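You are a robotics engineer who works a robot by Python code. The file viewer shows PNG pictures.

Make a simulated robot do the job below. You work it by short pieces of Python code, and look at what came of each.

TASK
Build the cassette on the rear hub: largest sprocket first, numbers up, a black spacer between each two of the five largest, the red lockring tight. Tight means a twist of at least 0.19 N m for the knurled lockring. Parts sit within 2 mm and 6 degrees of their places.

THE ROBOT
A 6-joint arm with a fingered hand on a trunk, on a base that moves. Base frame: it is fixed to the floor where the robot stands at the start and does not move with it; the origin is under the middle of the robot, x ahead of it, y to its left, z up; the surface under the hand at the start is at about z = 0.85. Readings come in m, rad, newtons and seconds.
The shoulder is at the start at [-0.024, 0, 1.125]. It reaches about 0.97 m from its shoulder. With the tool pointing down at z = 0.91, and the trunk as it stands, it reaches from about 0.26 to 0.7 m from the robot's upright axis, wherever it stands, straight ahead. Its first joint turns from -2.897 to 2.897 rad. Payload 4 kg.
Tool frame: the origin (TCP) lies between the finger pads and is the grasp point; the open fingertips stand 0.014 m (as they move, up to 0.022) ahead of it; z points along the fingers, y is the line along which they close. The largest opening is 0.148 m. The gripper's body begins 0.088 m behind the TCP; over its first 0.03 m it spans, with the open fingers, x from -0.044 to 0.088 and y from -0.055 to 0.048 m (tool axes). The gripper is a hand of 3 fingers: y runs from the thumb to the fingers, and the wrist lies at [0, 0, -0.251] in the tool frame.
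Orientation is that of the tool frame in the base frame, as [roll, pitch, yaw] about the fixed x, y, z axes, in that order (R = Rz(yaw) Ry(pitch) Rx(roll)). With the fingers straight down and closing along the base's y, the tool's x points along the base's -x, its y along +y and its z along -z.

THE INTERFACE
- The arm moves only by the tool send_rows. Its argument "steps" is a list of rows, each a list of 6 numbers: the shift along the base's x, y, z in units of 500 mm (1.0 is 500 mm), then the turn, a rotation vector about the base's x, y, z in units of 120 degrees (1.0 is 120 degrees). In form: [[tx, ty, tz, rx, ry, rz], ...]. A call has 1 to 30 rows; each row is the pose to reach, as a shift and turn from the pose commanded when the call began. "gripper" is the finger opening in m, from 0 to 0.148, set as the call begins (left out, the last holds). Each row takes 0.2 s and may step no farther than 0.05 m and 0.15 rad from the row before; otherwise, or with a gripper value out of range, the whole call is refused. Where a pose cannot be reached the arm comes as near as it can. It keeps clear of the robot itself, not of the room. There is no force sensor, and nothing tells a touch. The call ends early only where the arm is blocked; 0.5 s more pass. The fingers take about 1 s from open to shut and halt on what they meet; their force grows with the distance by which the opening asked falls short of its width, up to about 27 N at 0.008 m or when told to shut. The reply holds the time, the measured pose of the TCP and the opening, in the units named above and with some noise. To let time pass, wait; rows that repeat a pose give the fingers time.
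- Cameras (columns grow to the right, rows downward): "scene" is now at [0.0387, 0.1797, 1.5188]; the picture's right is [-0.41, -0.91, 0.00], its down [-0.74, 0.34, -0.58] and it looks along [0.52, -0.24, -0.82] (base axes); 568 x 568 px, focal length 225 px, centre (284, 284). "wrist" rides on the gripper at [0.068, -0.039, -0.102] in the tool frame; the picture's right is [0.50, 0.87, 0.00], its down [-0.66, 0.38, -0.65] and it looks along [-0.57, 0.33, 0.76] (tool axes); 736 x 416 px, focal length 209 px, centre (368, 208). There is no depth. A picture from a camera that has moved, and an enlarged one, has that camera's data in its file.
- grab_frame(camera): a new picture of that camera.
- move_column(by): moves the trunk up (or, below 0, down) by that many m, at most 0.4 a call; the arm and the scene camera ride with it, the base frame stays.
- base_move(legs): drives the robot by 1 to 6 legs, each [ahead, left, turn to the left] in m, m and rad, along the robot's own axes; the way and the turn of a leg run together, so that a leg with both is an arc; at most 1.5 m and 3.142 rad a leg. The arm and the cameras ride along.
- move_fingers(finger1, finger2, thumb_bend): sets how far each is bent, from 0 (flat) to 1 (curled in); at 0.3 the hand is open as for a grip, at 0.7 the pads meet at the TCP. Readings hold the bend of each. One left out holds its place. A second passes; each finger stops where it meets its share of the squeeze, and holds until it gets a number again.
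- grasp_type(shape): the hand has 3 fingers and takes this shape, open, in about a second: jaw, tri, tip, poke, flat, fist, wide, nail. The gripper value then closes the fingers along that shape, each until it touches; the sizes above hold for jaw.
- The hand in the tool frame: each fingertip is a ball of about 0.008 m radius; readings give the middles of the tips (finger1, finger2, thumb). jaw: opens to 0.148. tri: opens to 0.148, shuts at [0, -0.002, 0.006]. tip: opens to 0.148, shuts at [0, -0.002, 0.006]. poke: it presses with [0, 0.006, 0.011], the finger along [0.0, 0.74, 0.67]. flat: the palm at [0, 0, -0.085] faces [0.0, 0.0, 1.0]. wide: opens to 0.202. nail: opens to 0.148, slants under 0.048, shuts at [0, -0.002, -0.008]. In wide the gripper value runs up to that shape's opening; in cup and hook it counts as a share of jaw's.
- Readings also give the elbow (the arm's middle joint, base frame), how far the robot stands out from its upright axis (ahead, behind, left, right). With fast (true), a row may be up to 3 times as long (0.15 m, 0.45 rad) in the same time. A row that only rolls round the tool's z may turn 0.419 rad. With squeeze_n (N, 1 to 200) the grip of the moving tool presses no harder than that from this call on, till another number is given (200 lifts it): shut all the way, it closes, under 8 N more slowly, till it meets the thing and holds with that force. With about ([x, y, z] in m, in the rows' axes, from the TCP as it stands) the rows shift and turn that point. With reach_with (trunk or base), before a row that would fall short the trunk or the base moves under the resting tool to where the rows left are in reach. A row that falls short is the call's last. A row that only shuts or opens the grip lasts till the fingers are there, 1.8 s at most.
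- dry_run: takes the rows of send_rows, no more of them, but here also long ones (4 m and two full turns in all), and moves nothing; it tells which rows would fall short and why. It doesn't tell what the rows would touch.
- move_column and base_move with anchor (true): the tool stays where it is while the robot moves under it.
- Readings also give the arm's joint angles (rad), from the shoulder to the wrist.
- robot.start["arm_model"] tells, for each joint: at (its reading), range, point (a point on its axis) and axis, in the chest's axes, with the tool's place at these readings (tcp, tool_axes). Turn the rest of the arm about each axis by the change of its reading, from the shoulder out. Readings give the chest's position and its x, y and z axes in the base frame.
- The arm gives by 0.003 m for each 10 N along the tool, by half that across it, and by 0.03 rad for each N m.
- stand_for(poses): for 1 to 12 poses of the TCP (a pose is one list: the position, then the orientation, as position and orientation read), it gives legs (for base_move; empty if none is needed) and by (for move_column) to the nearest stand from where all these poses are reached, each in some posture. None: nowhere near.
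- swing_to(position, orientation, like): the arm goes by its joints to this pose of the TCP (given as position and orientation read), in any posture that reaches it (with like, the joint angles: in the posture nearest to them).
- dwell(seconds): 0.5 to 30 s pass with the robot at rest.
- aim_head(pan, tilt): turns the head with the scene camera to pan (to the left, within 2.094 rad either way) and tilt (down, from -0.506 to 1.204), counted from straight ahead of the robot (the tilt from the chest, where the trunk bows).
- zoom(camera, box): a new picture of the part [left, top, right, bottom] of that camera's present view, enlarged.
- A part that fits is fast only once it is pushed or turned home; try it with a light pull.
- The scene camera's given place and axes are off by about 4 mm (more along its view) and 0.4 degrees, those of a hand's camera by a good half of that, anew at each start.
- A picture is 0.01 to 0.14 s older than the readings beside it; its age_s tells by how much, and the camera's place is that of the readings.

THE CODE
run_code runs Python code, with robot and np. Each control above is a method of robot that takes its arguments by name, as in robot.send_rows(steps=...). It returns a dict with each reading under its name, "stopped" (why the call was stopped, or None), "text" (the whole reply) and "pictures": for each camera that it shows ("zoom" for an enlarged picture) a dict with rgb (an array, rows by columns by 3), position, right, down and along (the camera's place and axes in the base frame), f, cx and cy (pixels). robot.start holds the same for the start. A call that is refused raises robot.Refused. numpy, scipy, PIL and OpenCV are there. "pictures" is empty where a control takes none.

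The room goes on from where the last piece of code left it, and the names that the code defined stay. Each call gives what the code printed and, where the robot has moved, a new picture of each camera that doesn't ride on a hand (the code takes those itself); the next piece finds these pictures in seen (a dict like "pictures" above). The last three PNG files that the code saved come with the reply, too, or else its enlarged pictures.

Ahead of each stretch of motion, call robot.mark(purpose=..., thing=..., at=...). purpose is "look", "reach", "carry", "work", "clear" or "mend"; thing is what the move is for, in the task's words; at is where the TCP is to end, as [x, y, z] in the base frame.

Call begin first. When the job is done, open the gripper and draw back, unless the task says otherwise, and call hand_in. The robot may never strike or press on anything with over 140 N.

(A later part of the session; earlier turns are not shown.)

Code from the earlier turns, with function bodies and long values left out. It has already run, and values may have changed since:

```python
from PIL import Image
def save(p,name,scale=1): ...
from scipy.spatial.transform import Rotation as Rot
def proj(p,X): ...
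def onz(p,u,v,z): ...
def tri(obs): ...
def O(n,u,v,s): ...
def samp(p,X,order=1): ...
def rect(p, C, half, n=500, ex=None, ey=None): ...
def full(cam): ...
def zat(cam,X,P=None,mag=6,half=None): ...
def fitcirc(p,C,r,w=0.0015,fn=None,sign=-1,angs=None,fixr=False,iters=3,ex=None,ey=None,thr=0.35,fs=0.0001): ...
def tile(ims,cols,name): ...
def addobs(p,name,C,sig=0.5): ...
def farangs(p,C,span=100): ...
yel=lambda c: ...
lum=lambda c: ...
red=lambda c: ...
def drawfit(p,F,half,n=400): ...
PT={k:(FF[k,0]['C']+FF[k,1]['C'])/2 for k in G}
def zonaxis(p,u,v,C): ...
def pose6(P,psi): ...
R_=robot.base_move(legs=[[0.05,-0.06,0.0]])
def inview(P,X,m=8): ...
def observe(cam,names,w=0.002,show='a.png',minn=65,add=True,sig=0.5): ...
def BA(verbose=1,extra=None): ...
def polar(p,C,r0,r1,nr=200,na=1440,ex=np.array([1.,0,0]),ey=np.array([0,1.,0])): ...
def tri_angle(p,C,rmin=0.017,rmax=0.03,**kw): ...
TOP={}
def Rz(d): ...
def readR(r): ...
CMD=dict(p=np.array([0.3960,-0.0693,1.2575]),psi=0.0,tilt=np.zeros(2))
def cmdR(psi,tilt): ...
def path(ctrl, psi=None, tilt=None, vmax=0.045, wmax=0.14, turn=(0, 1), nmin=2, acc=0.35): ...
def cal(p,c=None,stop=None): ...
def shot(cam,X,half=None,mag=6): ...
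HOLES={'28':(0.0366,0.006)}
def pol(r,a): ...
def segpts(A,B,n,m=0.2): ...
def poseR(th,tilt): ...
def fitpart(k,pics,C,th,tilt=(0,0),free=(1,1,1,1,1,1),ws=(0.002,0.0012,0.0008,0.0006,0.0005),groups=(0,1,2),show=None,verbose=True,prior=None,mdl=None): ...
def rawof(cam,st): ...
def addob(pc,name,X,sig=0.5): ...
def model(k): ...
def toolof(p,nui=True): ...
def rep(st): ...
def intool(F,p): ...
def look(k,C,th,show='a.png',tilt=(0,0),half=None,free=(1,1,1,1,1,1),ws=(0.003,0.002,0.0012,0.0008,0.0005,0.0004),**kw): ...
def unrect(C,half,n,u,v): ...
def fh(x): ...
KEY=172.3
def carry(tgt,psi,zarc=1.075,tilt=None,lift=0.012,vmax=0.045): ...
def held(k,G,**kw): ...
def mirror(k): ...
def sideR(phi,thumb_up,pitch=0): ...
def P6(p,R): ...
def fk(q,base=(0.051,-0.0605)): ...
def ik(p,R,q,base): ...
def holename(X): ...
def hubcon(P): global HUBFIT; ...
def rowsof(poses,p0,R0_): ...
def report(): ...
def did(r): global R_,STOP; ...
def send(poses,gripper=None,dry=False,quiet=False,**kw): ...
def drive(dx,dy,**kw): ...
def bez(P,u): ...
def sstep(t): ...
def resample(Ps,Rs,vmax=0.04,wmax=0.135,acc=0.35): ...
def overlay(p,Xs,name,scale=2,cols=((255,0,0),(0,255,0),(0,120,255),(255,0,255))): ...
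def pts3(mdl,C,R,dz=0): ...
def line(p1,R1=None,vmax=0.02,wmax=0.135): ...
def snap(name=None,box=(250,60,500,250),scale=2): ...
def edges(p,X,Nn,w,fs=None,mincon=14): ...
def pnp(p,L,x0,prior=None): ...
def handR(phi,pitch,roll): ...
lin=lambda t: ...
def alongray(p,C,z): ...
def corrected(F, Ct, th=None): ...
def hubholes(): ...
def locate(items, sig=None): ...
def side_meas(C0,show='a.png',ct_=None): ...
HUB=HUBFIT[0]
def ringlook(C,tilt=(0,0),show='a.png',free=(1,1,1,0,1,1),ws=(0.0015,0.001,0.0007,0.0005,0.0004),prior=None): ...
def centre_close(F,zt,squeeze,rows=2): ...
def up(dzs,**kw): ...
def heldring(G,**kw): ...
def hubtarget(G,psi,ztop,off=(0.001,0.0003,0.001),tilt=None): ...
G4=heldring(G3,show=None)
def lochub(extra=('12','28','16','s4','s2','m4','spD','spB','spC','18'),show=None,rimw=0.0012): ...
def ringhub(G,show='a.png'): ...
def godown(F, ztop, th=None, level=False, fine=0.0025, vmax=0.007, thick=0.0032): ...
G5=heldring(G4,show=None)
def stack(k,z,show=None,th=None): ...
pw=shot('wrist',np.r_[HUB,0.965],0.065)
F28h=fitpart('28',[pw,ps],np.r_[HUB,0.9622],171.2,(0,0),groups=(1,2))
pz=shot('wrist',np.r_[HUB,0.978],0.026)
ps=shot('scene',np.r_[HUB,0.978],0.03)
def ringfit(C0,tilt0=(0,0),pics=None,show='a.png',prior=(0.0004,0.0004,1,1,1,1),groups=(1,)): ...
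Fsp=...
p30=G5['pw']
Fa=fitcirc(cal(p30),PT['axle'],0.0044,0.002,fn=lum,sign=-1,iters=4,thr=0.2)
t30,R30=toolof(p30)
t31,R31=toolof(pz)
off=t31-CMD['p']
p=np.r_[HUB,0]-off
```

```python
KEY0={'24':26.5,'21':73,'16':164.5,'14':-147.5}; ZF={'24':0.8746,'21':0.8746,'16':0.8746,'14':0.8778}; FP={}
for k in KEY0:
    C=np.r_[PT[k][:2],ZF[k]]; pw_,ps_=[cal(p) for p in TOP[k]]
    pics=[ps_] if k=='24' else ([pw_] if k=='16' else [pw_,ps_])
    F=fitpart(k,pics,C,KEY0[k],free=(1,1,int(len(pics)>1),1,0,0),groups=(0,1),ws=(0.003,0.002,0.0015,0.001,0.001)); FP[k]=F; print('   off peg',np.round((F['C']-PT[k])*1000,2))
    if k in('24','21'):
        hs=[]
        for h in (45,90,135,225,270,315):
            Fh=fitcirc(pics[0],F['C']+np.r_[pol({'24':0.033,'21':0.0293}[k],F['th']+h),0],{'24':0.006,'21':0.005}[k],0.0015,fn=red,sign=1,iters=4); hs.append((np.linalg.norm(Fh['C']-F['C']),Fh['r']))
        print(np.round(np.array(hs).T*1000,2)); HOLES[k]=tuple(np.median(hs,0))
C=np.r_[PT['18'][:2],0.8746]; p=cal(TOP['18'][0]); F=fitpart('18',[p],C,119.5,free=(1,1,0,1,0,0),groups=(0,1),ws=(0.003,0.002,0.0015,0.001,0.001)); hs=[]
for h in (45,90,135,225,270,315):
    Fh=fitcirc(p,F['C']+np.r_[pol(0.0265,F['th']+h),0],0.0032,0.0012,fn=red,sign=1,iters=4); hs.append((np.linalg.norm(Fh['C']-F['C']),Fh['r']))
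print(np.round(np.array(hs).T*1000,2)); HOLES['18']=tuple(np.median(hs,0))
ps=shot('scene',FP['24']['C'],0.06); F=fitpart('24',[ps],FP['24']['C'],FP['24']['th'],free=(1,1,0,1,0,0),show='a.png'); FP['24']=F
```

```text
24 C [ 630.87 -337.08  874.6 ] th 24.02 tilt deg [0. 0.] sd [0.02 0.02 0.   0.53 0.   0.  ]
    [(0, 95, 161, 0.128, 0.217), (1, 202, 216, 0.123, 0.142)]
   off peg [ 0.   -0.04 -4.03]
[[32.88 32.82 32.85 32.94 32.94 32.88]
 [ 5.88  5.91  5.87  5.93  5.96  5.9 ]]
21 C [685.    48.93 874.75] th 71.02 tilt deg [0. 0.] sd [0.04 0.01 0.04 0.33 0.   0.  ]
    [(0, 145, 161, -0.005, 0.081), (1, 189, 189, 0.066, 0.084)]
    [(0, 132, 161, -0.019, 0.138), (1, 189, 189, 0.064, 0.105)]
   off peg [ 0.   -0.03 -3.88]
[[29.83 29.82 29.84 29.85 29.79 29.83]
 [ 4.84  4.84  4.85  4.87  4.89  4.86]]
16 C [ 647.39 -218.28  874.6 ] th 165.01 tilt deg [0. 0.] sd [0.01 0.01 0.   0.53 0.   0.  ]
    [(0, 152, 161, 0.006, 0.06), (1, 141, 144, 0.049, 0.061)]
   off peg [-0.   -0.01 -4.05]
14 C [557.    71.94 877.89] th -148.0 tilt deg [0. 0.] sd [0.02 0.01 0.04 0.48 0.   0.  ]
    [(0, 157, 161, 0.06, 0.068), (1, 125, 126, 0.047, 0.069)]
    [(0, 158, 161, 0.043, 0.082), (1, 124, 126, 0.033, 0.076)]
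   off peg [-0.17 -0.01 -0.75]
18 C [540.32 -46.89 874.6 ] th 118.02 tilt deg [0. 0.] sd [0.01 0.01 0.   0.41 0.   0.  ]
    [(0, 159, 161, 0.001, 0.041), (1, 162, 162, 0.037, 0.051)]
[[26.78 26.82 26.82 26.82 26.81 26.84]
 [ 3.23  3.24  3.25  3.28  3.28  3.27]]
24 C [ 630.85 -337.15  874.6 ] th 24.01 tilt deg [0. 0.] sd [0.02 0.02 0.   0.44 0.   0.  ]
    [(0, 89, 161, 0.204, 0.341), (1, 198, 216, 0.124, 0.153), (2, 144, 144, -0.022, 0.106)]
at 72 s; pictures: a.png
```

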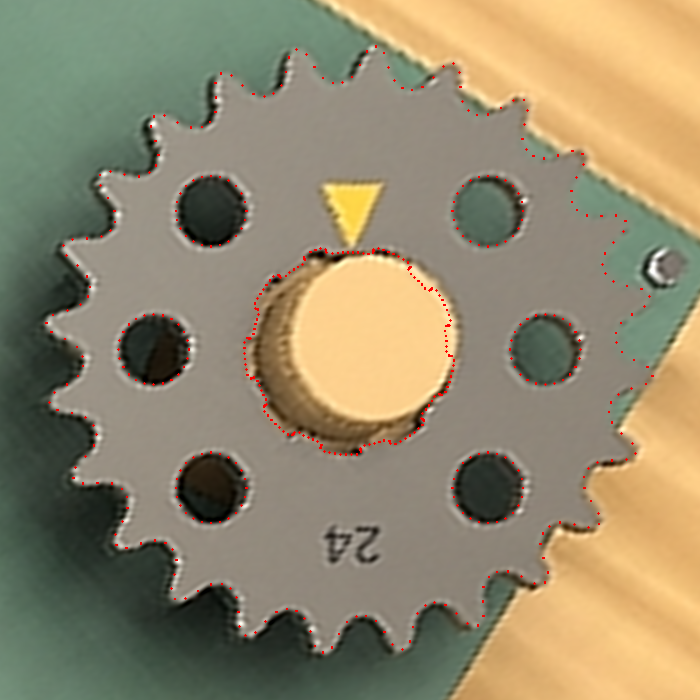

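```python
def leave(tgt,psi,zarc=1.05,vmax=0.045,rise=0.035,tilt=None):
    p=CMD['p'].copy(); tgt=np.array(tgt,float); m=p*0.5+tgt*0.5
    return path([p+[0,0,rise],[p[0],p[1],zarc],[*(p*0.8+tgt*0.2)[:2],zarc+0.005],[*(p*0.3+tgt*0.7)[:2],zarc-0.03],[tgt[0],tgt[1],tgt[2]+0.075],tgt+[0,0,0.025],tgt],psi=psi,tilt=tilt,turn=(0.06,0.9),vmax=vmax,wmax=0.145)
def show(pl): print(len(pl),' | '.join('%.3f %.3f %.3f %d r%.3f'%(*p,a,np.linalg.norm(p[:2]-HUB)) for p,a,t in pl))
k='24'; psi=25-(KEY-FP[k]['th']); tgt=FP[k]['C']+[0,0,0.0006]-np.array([0.0005,0.0,0.0005])
pl=leave(tgt+[0,0,0.0],psi); show(pl); send(pl,dry=True)
robot.mark(purpose='reach',thing='24-tooth sprocket',at=[float(x) for x in tgt])
send(pl,gripper=0.114)
F=look(k,FP[k]['C'],FP[k]['th']); save(full('wrist'),'b.png',2)
```

```text
22 0.338 -0.220 0.995 25 r0.001 | 0.340 -0.221 1.024 20 r0.001 | 0.355 -0.227 1.046 12 r0.016 | 0.376 -0.235 1.051 4 r0.039 | 0.396 -0.243 1.050 -3 r0.061 | 0.414 -0.250 1.048 -11 r0.080 | 0.430 -0.257 1.045 -19 r0.098 | 0.447 -0.264 1.042 -27 r0.116 | 0.462 -0.270 1.038 -35 r0.132 | 0.478 -0.276 1.034 -43 r0.149 | 0.493 -0.282 1.029 -51 r0.165 | 0.508 -0.288 1.024 -59 r0.181 | 0.523 -0.294 1.019 -67 r0.197 | 0.538 -0.300 1.012 -75 r0.214 | 0.553 -0.306 1.004 -83 r0.230 | 0.568 -0.312 0.995 -91 r0.247 | 0.584 -0.319 0.983 -99 r0.264 | 0.600 -0.325 0.969 -108 r0.281 | 0.616 -0.331 0.949 -116 r0.298 | 0.628 -0.336 0.916 -123 r0.311 | 0.630 -0.337 0.888 -123 r0.313 | 0.630 -0.337 0.875 -123 r0.313
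every row is in reach
fingertips at the last pose, as now bent (base frame): [[0.653, -0.326, 0.872], [0.631, -0.36, 0.872], [0.611, -0.323, 0.871]]
stop 33 t 76.7 cmd [ 0.6303 -0.3372  0.8747] -123.29 read-cmd mm [1.6 1.5 2.3] mrad [-7.3  1.7 -6.7] w 0.1102 q [0.419, 0.949, 0.0, 1.035, 0.058, 1.031, 0.134] chest [-0.0047, -0.0632, 1.1301]
  tips [[0.0556, 0.0321, 0.0058], [-0.0558, 0.0326, 0.0063], [0.0005, -0.065, 0.006]] [0.4, 0.39, 0.4]
24 C [ 631.31 -336.57  874.46] th 23.96 tilt deg [-0.08  0.05] sd [0.   0.01 0.02 0.19 0.36 0.3 ]
    [(0, 123, 161, 0.017, 0.071), (1, 199, 216, 0.028, 0.05), (2, 135, 144, -0.086, 0.092)]
    [(0, 129, 161, 0.017, 0.028), (1, 23, 216, 0.002, 0.045), (2, 35, 144, -0.13, 0.13)]
  in tool: c mm [-0.9  0.4  1.2] key 32.36 tilt [-0.17  0.19]
at 77 s; pictures: scene, a.png, b.png
```

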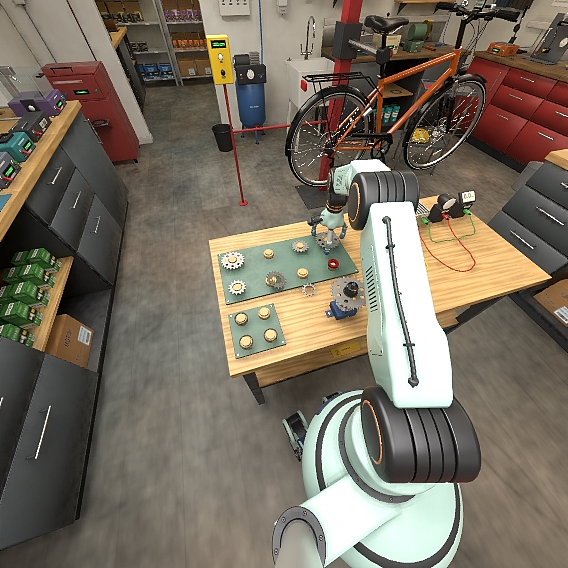

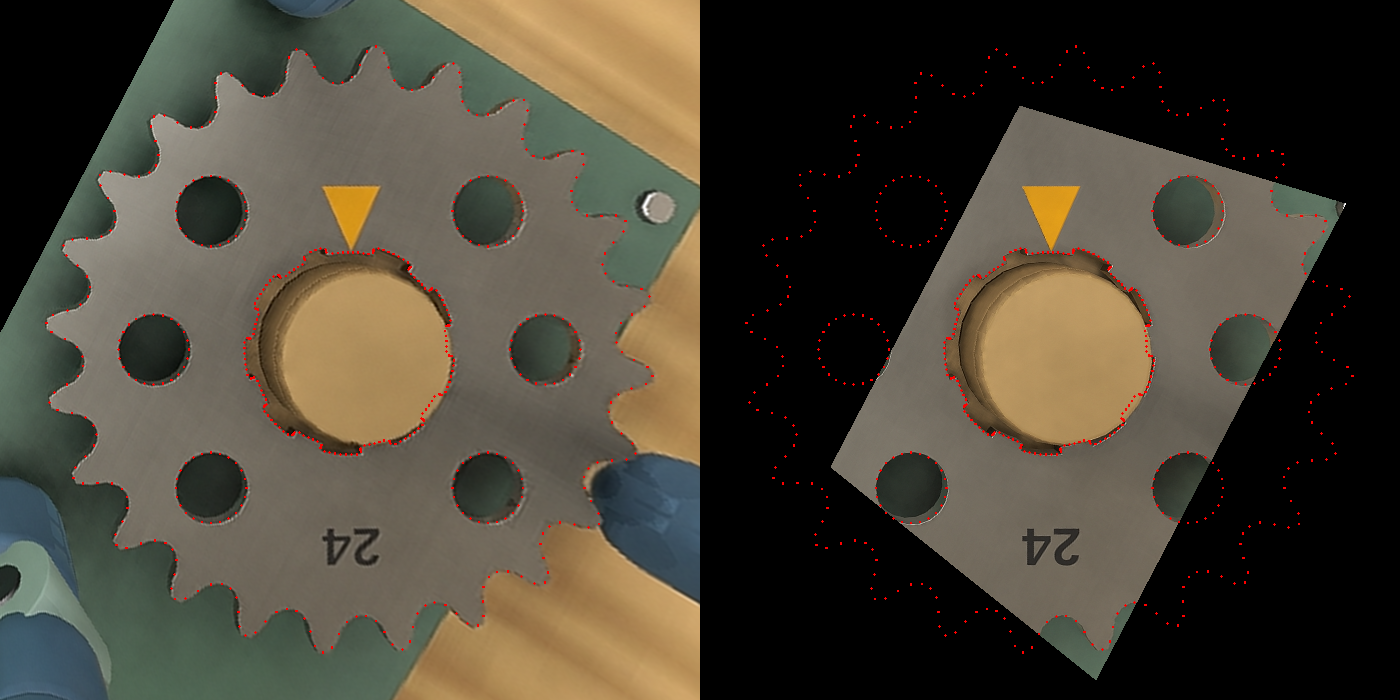

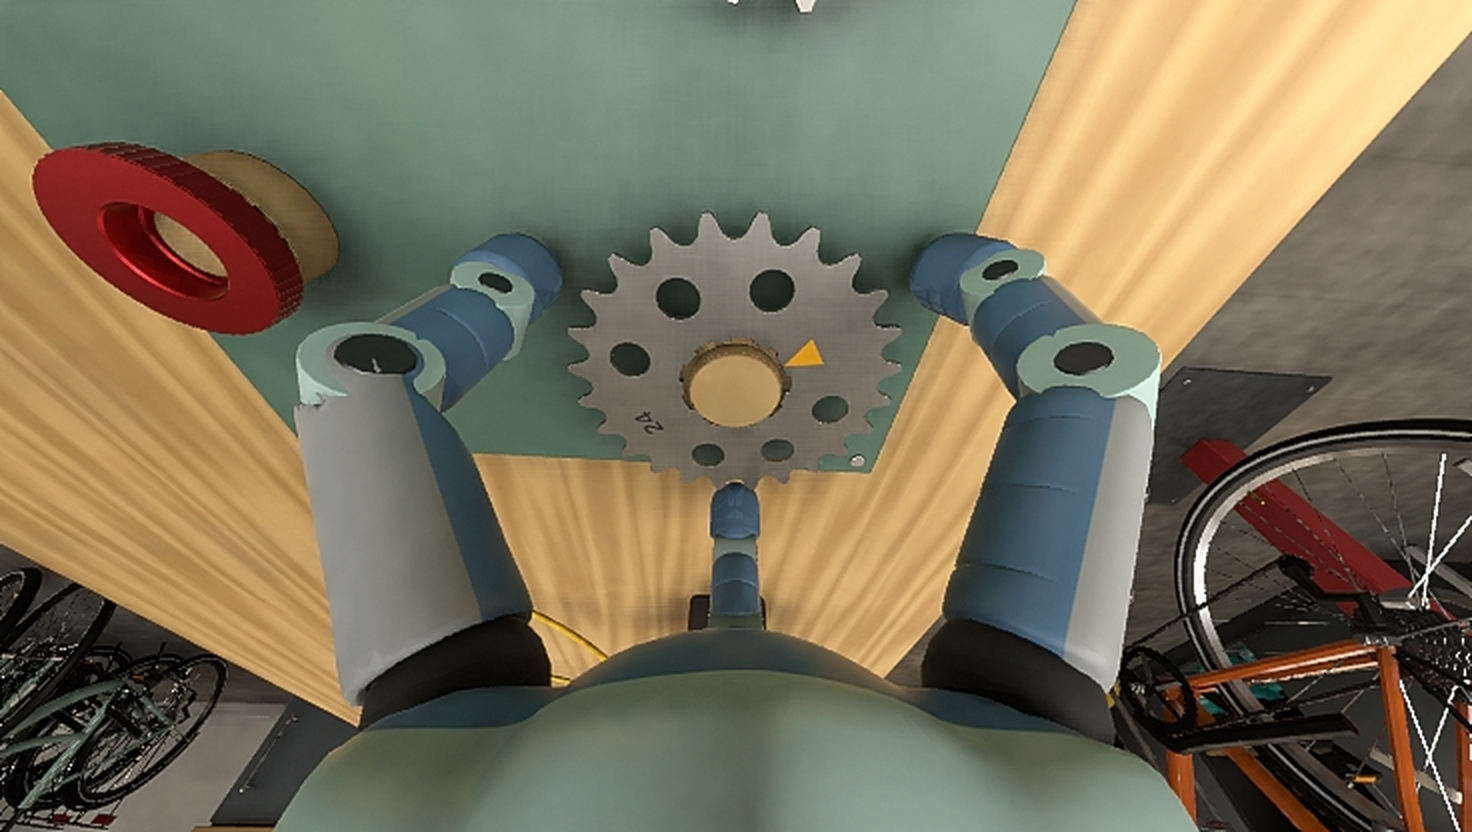

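```python
HOLES['24']=(0.03288,0.006)
def centre_close(F,zt,squeeze,grip,rows=4):
    dl=CMD['R']@(F['ct']-np.array([0,0,zt])); p=CMD['p']+dl; print('shift',np.round(dl*1000,2))
    send([(p,CMD['psi'],CMD['tilt'])]*rows,gripper=grip,squeeze_n=squeeze)
centre_close(F,0.0007,200,0.084)
G=look(k,FP[k]['C'],FP[k]['th'],show=None)
robot.mark(purpose='carry',thing='24-tooth sprocket onto the hub',at=[float(HUB[0]),float(HUB[1]),0.979])
up([0.002,0.004,0.004])
G2=held(k,G,show='a.png'); print('moved in hand mm',np.round((G2['ct']-G['ct'])*1000,2)); save(shot('wrist',G2['C'],0.075),'b.png',2)
```

```text
shift [-0.16 -0.98 -0.5 ]
stop 34 t 78.1 cmd [ 0.6302 -0.3381  0.8742] -123.29 read-cmd mm [0.4 0.3 2.1] mrad [-7.3  1.7 -6.7] w 0.0944 q [0.421, 0.953, 0.0, 1.03, 0.058, 1.035, 0.133] chest [-0.0046, -0.0633, 1.13]
  tips [[0.048, 0.0271, 0.0072], [-0.0479, 0.027, 0.0068], [-0.0002, -0.0539, 0.0064]] [0.45, 0.44, 0.45]
24 C [ 626.66 -333.19  877.42] th 27.55 tilt deg [-15.83 -12.44] sd [0.   0.01 0.02 0.22 0.48 0.46]
    [(0, 158, 161, 0.04, 0.06), (1, 195, 216, 0.006, 0.042), (2, 119, 144, -0.039, 0.071)]
    [(0, 153, 161, 0.005, 0.027), (1, 5, 216, 0.05, 0.05), (2, 33, 144, -0.065, 0.068)]
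  in tool: c mm [ 1.49 -7.15 -0.93] key 28.21 tilt [  5.88 -18.5 ]
stop 35 t 79.1 cmd [ 0.6302 -0.3381  0.8782] -123.29 read-cmd mm [0.5 1.1 2.4] mrad [-7.3  1.7 -6.7] w 0.0844 q [0.421, 0.948, 0.0, 1.03, 0.058, 1.04, 0.133] chest [-0.0046, -0.0632, 1.1301]
  tips [[0.0441, 0.0252, 0.0061], [-0.0434, 0.0247, 0.0059], [0.0002, -0.05, 0.0066]] [0.47, 0.47, 0.47]
24 C [ 626.85 -332.02  877.01] th 27.59 tilt deg [-14.83 -13.6 ] sd [0.   0.01 0.02 0.21 0.48 0.45]
    [(0, 159, 161, 0.045, 0.066), (1, 187, 216, 0.021, 0.044), (2, 119, 144, -0.032, 0.055)]
    [(0, 147, 161, 0.005, 0.021), (1, 11, 216, 0.028, 0.041), (2, 42, 144, -0.062, 0.071)]
  in tool: c mm [ 1.1  -6.92  2.66] key 28.01 tilt [  4.46 -18.94]
moved in hand mm [-0.39  0.22  3.59]
at 79 s; pictures: scene, a.png, b.png
```

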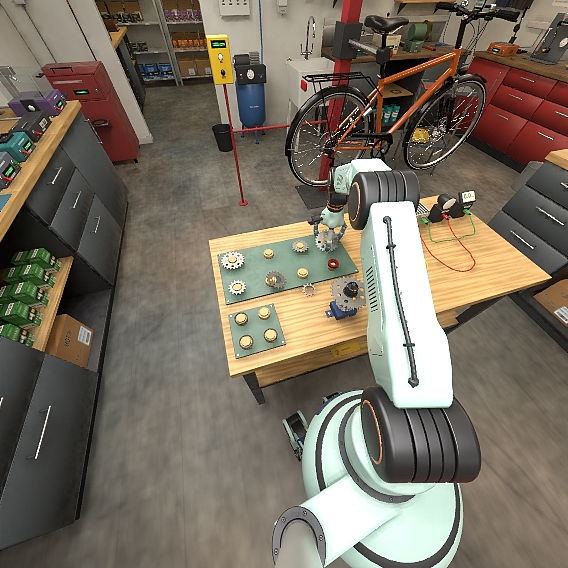

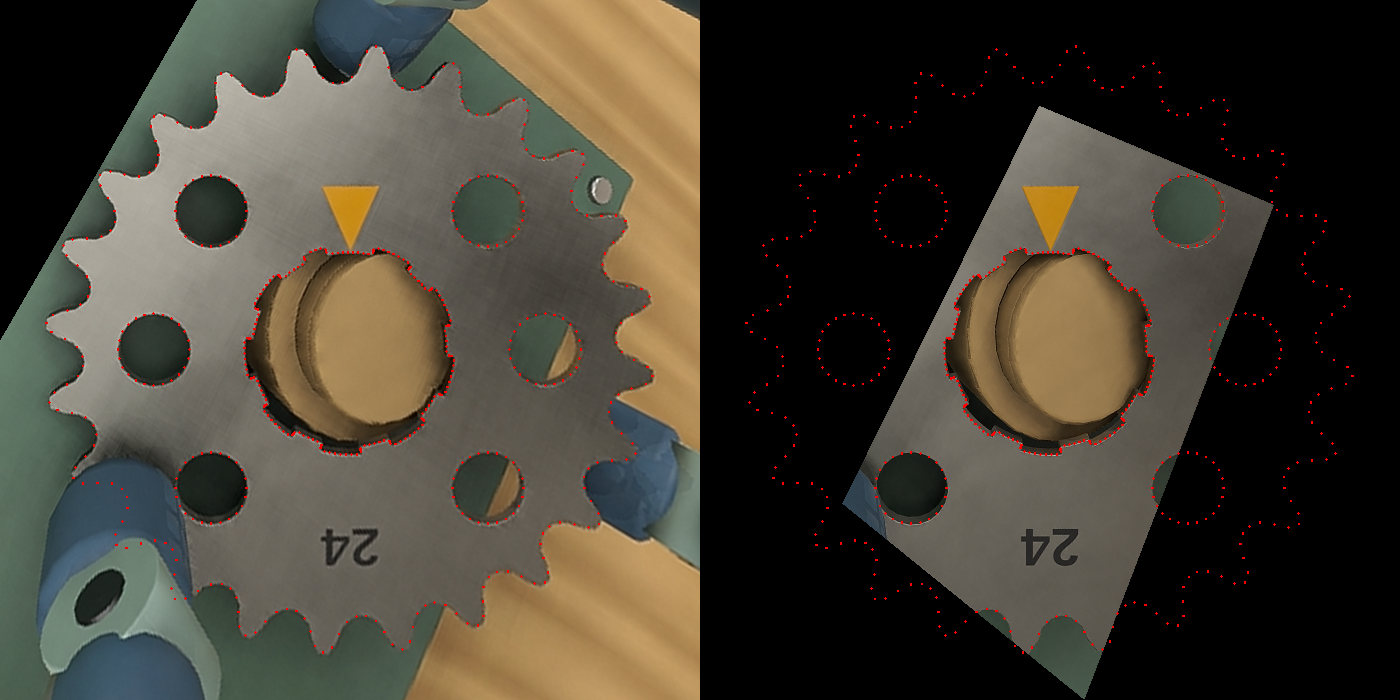

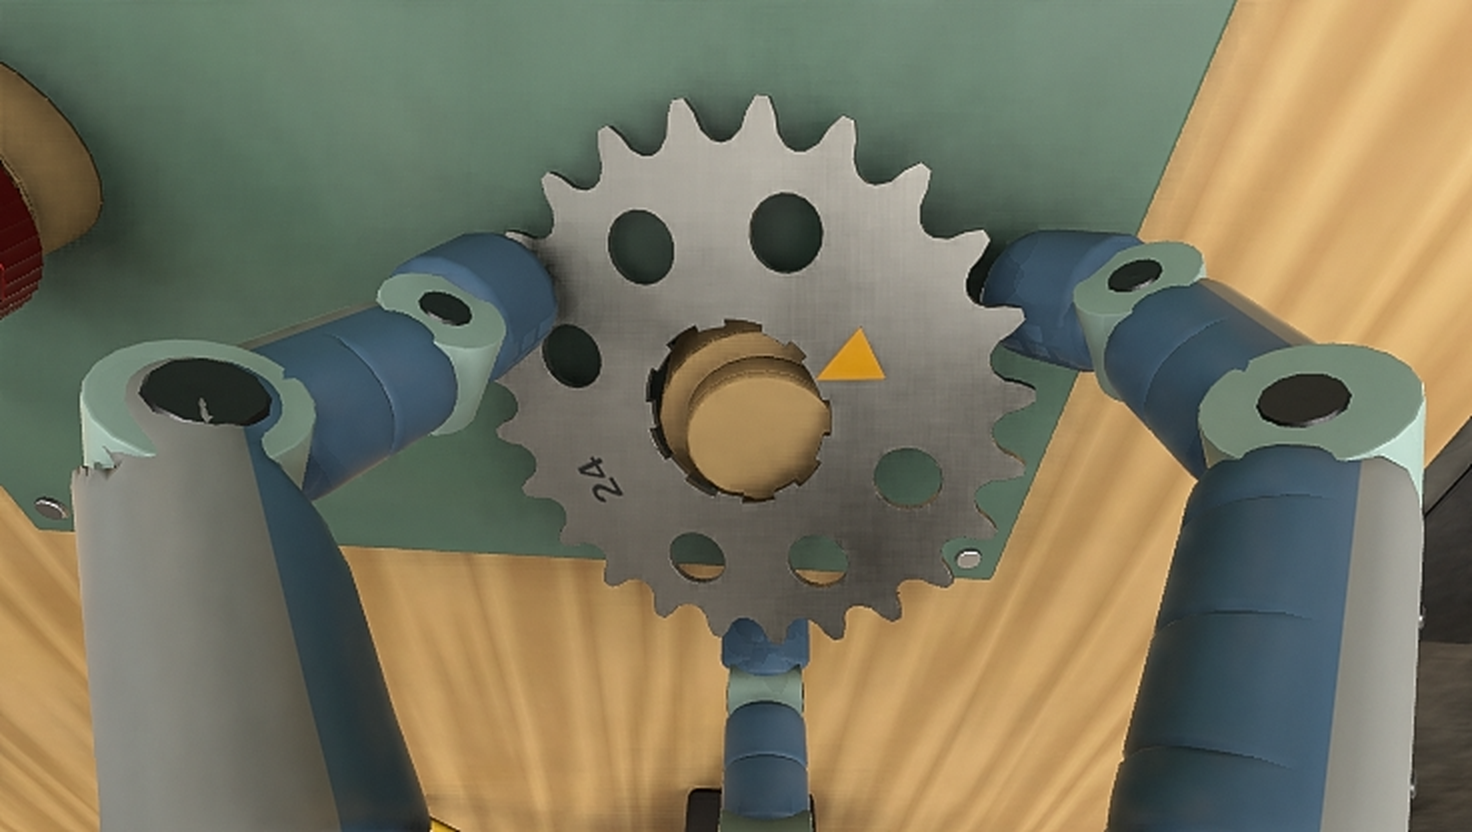

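```python
pw=cal(dict(full('wrist'),cam='wrist')); save(pw,'a.png',2)
C=np.array([0.6285,-0.334,0.877])
ps=shot('scene',C,0.09); save(ps,'b.png',1.5)
pz=shot('wrist',C,0.06); save(pz,'c.png',1.5)
print(R_['text'])
```

```text
t: 79.1
position: [0.6307, -0.337, 0.8806]
orientation: [3.139, 0.007, 0.983]
width: 0.0844
shape: jaw
bend: [0.47, 0.47, 0.47]
fingertips: [[0.0441, 0.0252, 0.0061], [-0.0434, 0.0247, 0.0059], [0.0002, -0.05, 0.0066]]
joint angles: [0.421, 0.948, 0.0, 1.03, 0.058, 1.04, 0.133]
elbow: [0.3465, -0.2003, 1.2737]
joints allow a turn about the tool's z of: [2.793, -3.142]
trunk travel left (down, up): [-0.275, 0.042]
robot x, y, heading: [0.0484, -0.0597, -0.01]
stands out: [0.658, 0.278, 0.354, 0.349]
chest position: [-0.0046, -0.0632, 1.1301]
chest axes: [[0.9912, -0.0067, -0.1322], [0.0067, 1.0, 0.0], [0.1322, -0.0009, 0.9912]]
head pan, tilt: [-0.428, 0.956]
at 79 s; pictures: a.png, b.png, c.png
```

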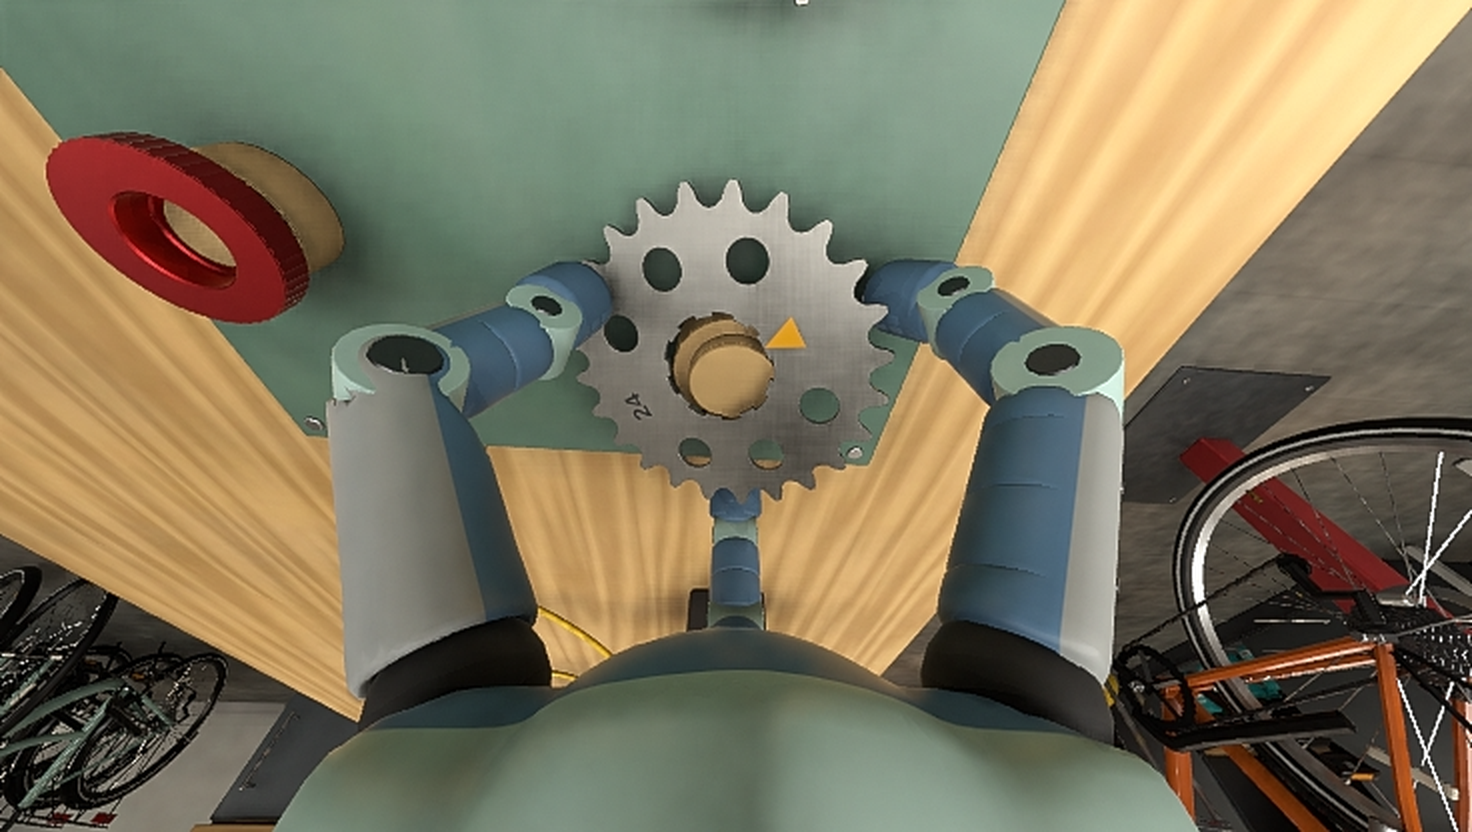

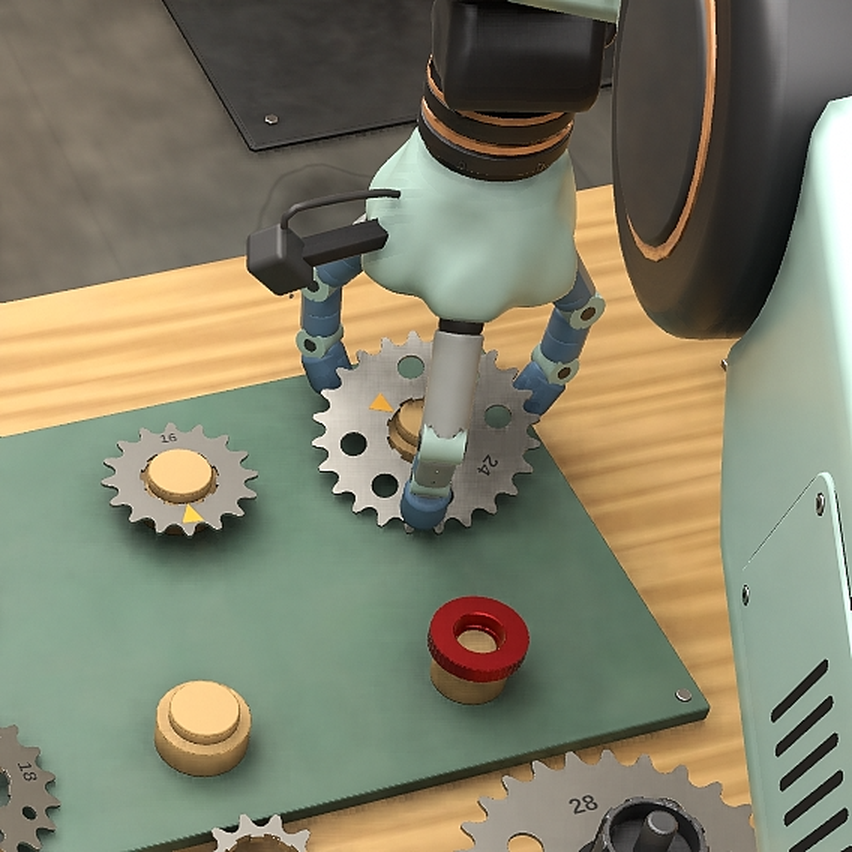

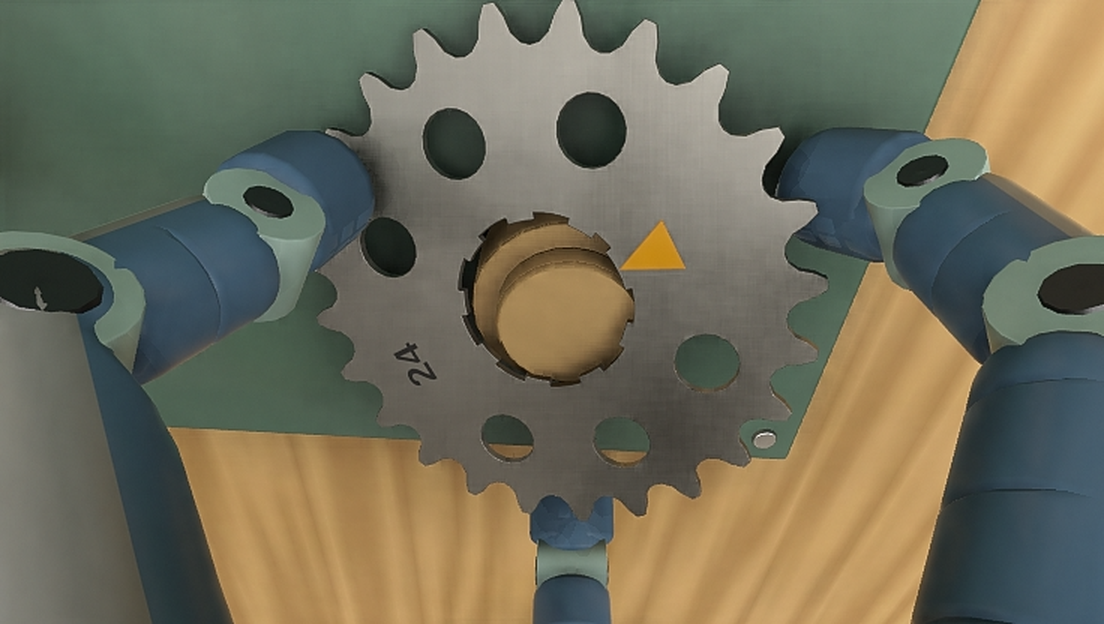

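```python
robot.mark(purpose='mend',thing='24-tooth sprocket',at=[float(x) for x in CMD['p']])
up([0,0],gripper=0.118)
G3=look('24',G2['C'],G2['th'],tilt=G2['tilt'],show='a.png',ws=(0.005,0.004,0.003,0.002,0.0012,0.0008,0.0005,0.0004))
save(G3['pw'],'b.png',1.5)
```

```text
stop 36 t 80.2 cmd [ 0.6302 -0.3381  0.8782] -123.29 read-cmd mm [0.6 1.  2.5] mrad [-8.4  0.  -6.7] w 0.1166 q [0.421, 0.948, 0.0, 1.03, 0.058, 1.04, 0.133] chest [-0.0046, -0.0632, 1.1301]
  tips [[0.0571, 0.0329, 0.0063], [-0.0581, 0.0344, 0.0058], [0.0002, -0.0674, 0.0059]] [0.38, 0.38, 0.39]
24 C [ 626.82 -331.97  876.93] th 27.56 tilt deg [-14.76 -13.55] sd [0.   0.01 0.02 0.21 0.46 0.44]
    [(0, 159, 161, 0.035, 0.052), (1, 206, 216, 0.019, 0.047), (2, 130, 144, -0.027, 0.056)]
    [(0, 156, 161, 0.011, 0.023), (1, 10, 216, 0.005, 0.03), (2, 35, 144, -0.066, 0.066)]
  in tool: c mm [ 1.11 -7.02  2.74] key 28.04 tilt [  4.44 -18.85]
at 80 s; pictures: scene, a.png, b.png
```

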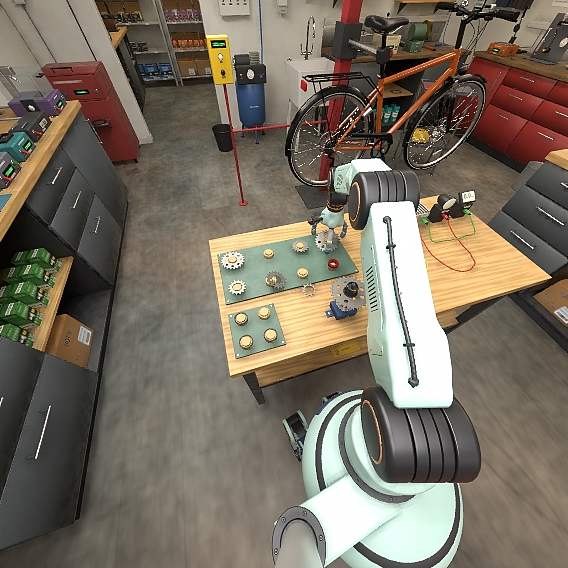

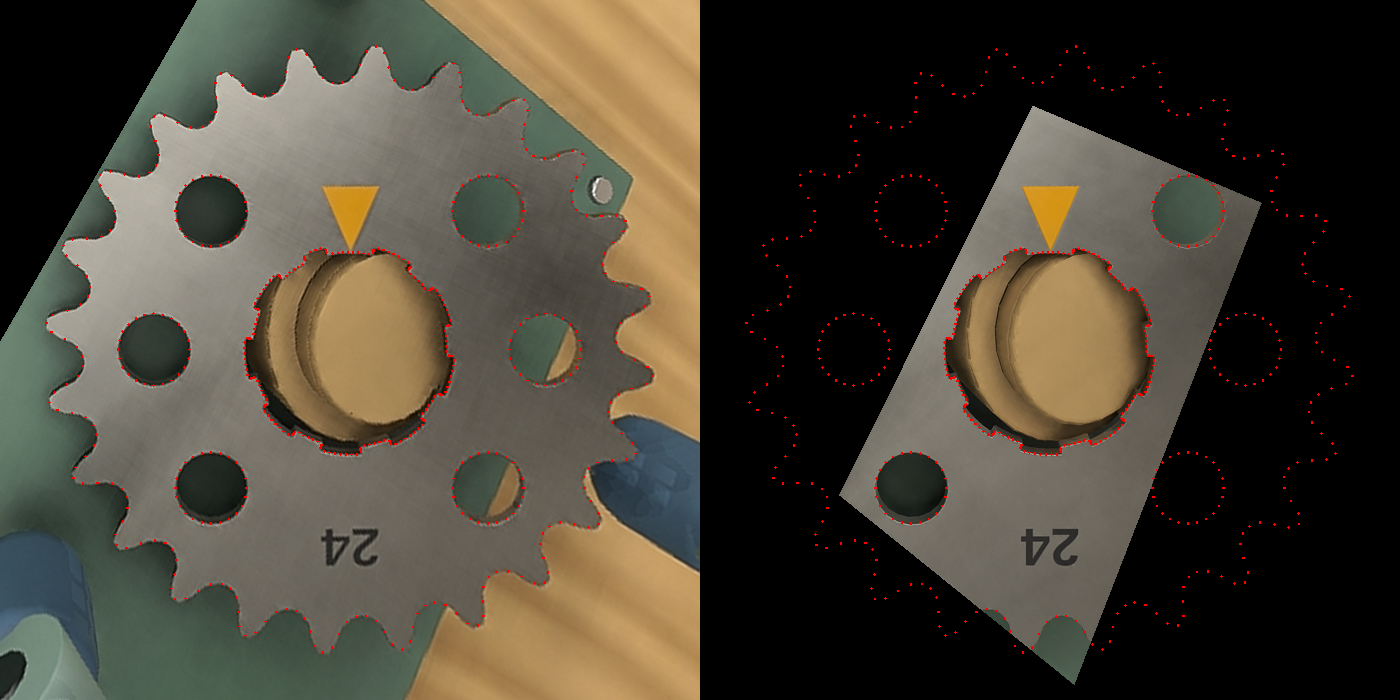

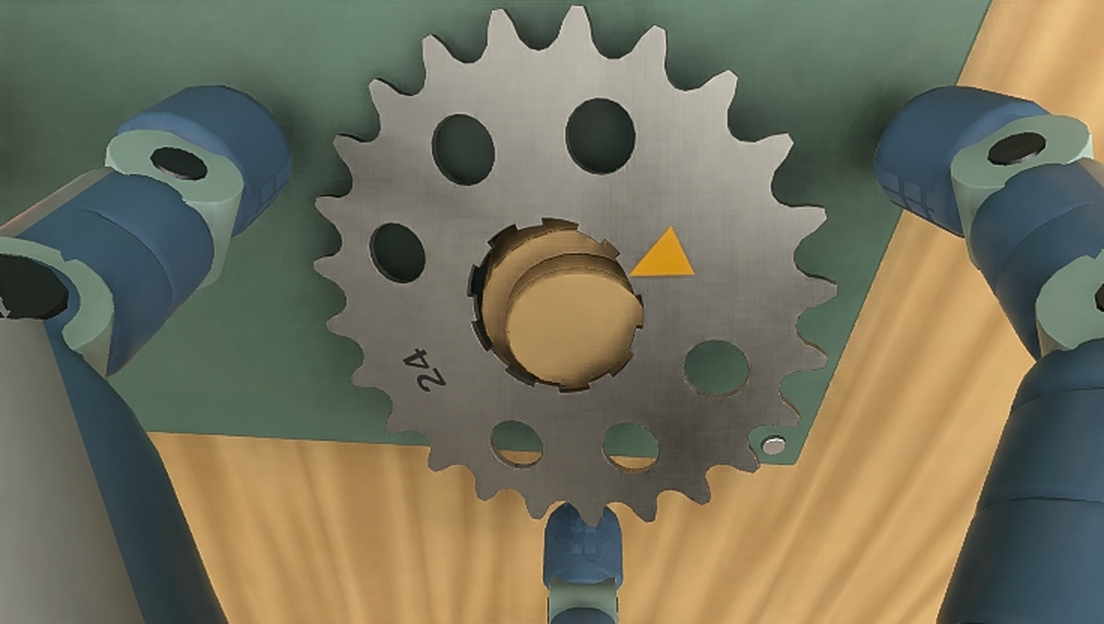

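```python
ps=shot('scene',G3['C'],0.065)
Gs=fitpart('24',[ps],G3['C'],G3['th'],G3['tilt'],groups=(1,2),ws=(0.002,0.0015,0.001,0.001))
Gj=fitpart('24',[ps,G3['pw']],G3['C'],G3['th'],G3['tilt'],ws=(0.001,0.0008,0.0005))
n=G3['R'][:,2]; print('low az',np.degrees(np.arctan2(n[1],n[0])),'tilt',np.degrees(np.arccos(n[2])))
t,R=toolof(G3['pw']); print('true tcp',t,'cmd',CMD['p'],'rot err',Rot.from_matrix(R@CMD['R'].T).as_rotvec())
def balls(p,R,w):
    r=w/2+0.008
    return p+np.array([[r*np.cos(np.radians(a)),r*np.sin(np.radians(a)),0.0061] for a in (30,150,270)])@R.T
def discgap(B,F,Ro):
    q=(B-F['C'])@F['R']; dr=np.maximum(np.hypot(q[:,0],q[:,1])-Ro,0); dz=np.maximum(np.maximum(q[:,2],-0.0018-q[:,2]),0)
    return np.hypot(dr,dz)-0.008
OFF=t-CMD['p']
psi=-197.3; tl=G3['tilt']; Rg=cmdR(psi,tl); pg=G3['C']-Rg@np.array([0,0,0.0056+0.004])-OFF
print(pg)
pl=[];N=12
U=np.linspace(0,1,101); sm=lambda x:(lambda y:y*y*(3-2*y))(np.clip(x,0,1))
Ps=CMD['p']+(pg-CMD['p'])*sm(U*1.3)[:,None]+np.array([0,0,0.006])*np.sin(np.pi*U)[:,None]
Rs=[cmdR(CMD['psi']+(psi-CMD['psi'])*u,tl*sm((u-0.1)/0.9)) for u in U]
pl=resample(Ps,np.array(Rs),wmax=0.145)
for p,R in pl:
    B=balls(p+OFF,R,0.118); print(np.round((B[:,2]-0.8567)*1000,1),np.round(discgap(B,G3,0.0512)*1000,1))
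send(pl,dry=True)
```

```text
24 C [ 625.34 -331.93  877.81] th 27.44 tilt deg [-14.72 -13.55] sd [0.34 0.28 0.4  0.97 1.8  1.78]
    [(1, 180, 216, 0.005, 0.097), (2, 98, 144, -0.029, 0.125)]
24 C [ 626.76 -332.15  876.67] th 27.51 tilt deg [-14.89 -13.43] sd [0.01 0.01 0.02 0.25 0.5  0.56]
    [(0, 55, 161, 0.294, 0.564), (1, 114, 216, 0.022, 0.476), (2, 61, 144, -0.149, 0.502)]
    [(0, 158, 161, 0.026, 0.05), (1, 202, 216, 0.079, 0.089), (2, 130, 144, -0.037, 0.064)]
low az 132.55604486004532 tilt 20.033642119481794
true tcp [ 0.6321 -0.3368  0.8797] cmd [ 0.6302 -0.3381  0.8782] rot err [-0.0064 -0.0004 -0.0046]
[ 0.6227 -0.3309  0.8845]
[17.7 17.7 17.7] [12.7 17.  10.8]
[19.5 19.5 19.5] [13.  14.5 12.8]
[22.6 22.6 20.8] [12.6 11.1 14.8]
[26.6 25.6 20.8] [11.6  9.  15.5]
[31.2 27.8 19.8] [10.4  8.4 15.3]
[35.9 28.7 18.2] [ 9.4  8.9 14.4]
[40.4 28.  16.3] [ 9.   9.6 13. ]
[44.1 25.6 14.4] [ 8.9  9.9 11.3]
[46.4 21.7 12.7] [9.1 9.3 9.5]
[47.3 16.8 11.8] [8.9 8.5 8.5]
[47.  13.5 11.8] [8.5 8.2 8.2]
[46.5 12.1 12. ] [8.2 8.2 8.2]
every row is in reach
fingertips at the last pose, as now bent (base frame): [[0.667, -0.378, 0.903], [0.561, -0.349, 0.869], [0.647, -0.27, 0.869]]
at 80 s; pictures: scene, 688_zoom.png
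```

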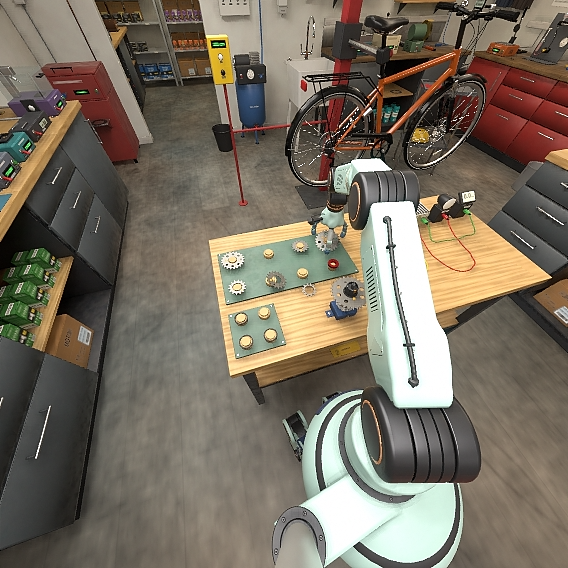

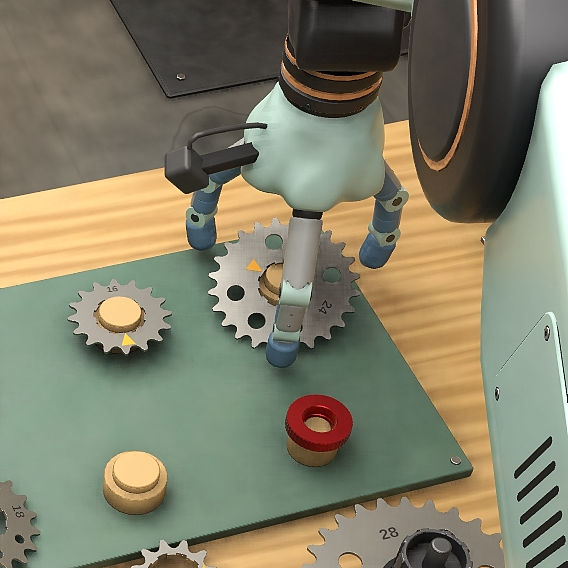

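```python
robot.mark(purpose='mend',thing='24-tooth sprocket',at=[float(x) for x in pg])
pl[-1]=(pl[-1][0],psi,tl)
send(pl,gripper=0.110)
G4=look('24',G3['C'],G3['th'],tilt=G3['tilt'],show='a.png')
save(G4['pw'],'b.png',1.5); ps=shot('scene',G3['C'],0.09); save(ps,'c.png',1.5)
```

```text
stop 37 t 83.0 cmd [ 0.6227 -0.3309  0.8845] -197.3 read-cmd mm [2.  0.7 2.1] mrad [ 2.4  3.2 -6.1] w 0.1062 q [0.356, 0.737, 0.0, 1.499, -0.243, 0.487, 1.723] chest [-0.0046, -0.0632, 1.1301]
  tips [[0.0539, 0.0315, 0.0061], [-0.0543, 0.0316, 0.0053], [-0.0009, -0.0632, 0.0066]] [0.4, 0.4, 0.42]
24 C [ 625.56 -332.3   877.37] th 27.55 tilt deg [-14.72 -13.58] sd [0.01 0.01 0.02 0.18 0.32 0.35]
    [(0, 149, 161, 0.029, 0.06), (1, 196, 216, 0.01, 0.048), (2, 132, 144, -0.01, 0.054)]
    [(0, 133, 161, 0.007, 0.041), (1, 16, 216, 0.024, 0.025), (2, 91, 144, -0.047, 0.049)]
  in tool: c mm [-0.41  0.51  9.33] key -45.1 tilt [-0.39  0.11]
at 83 s; pictures: scene, a.png, b.png, c.png
```

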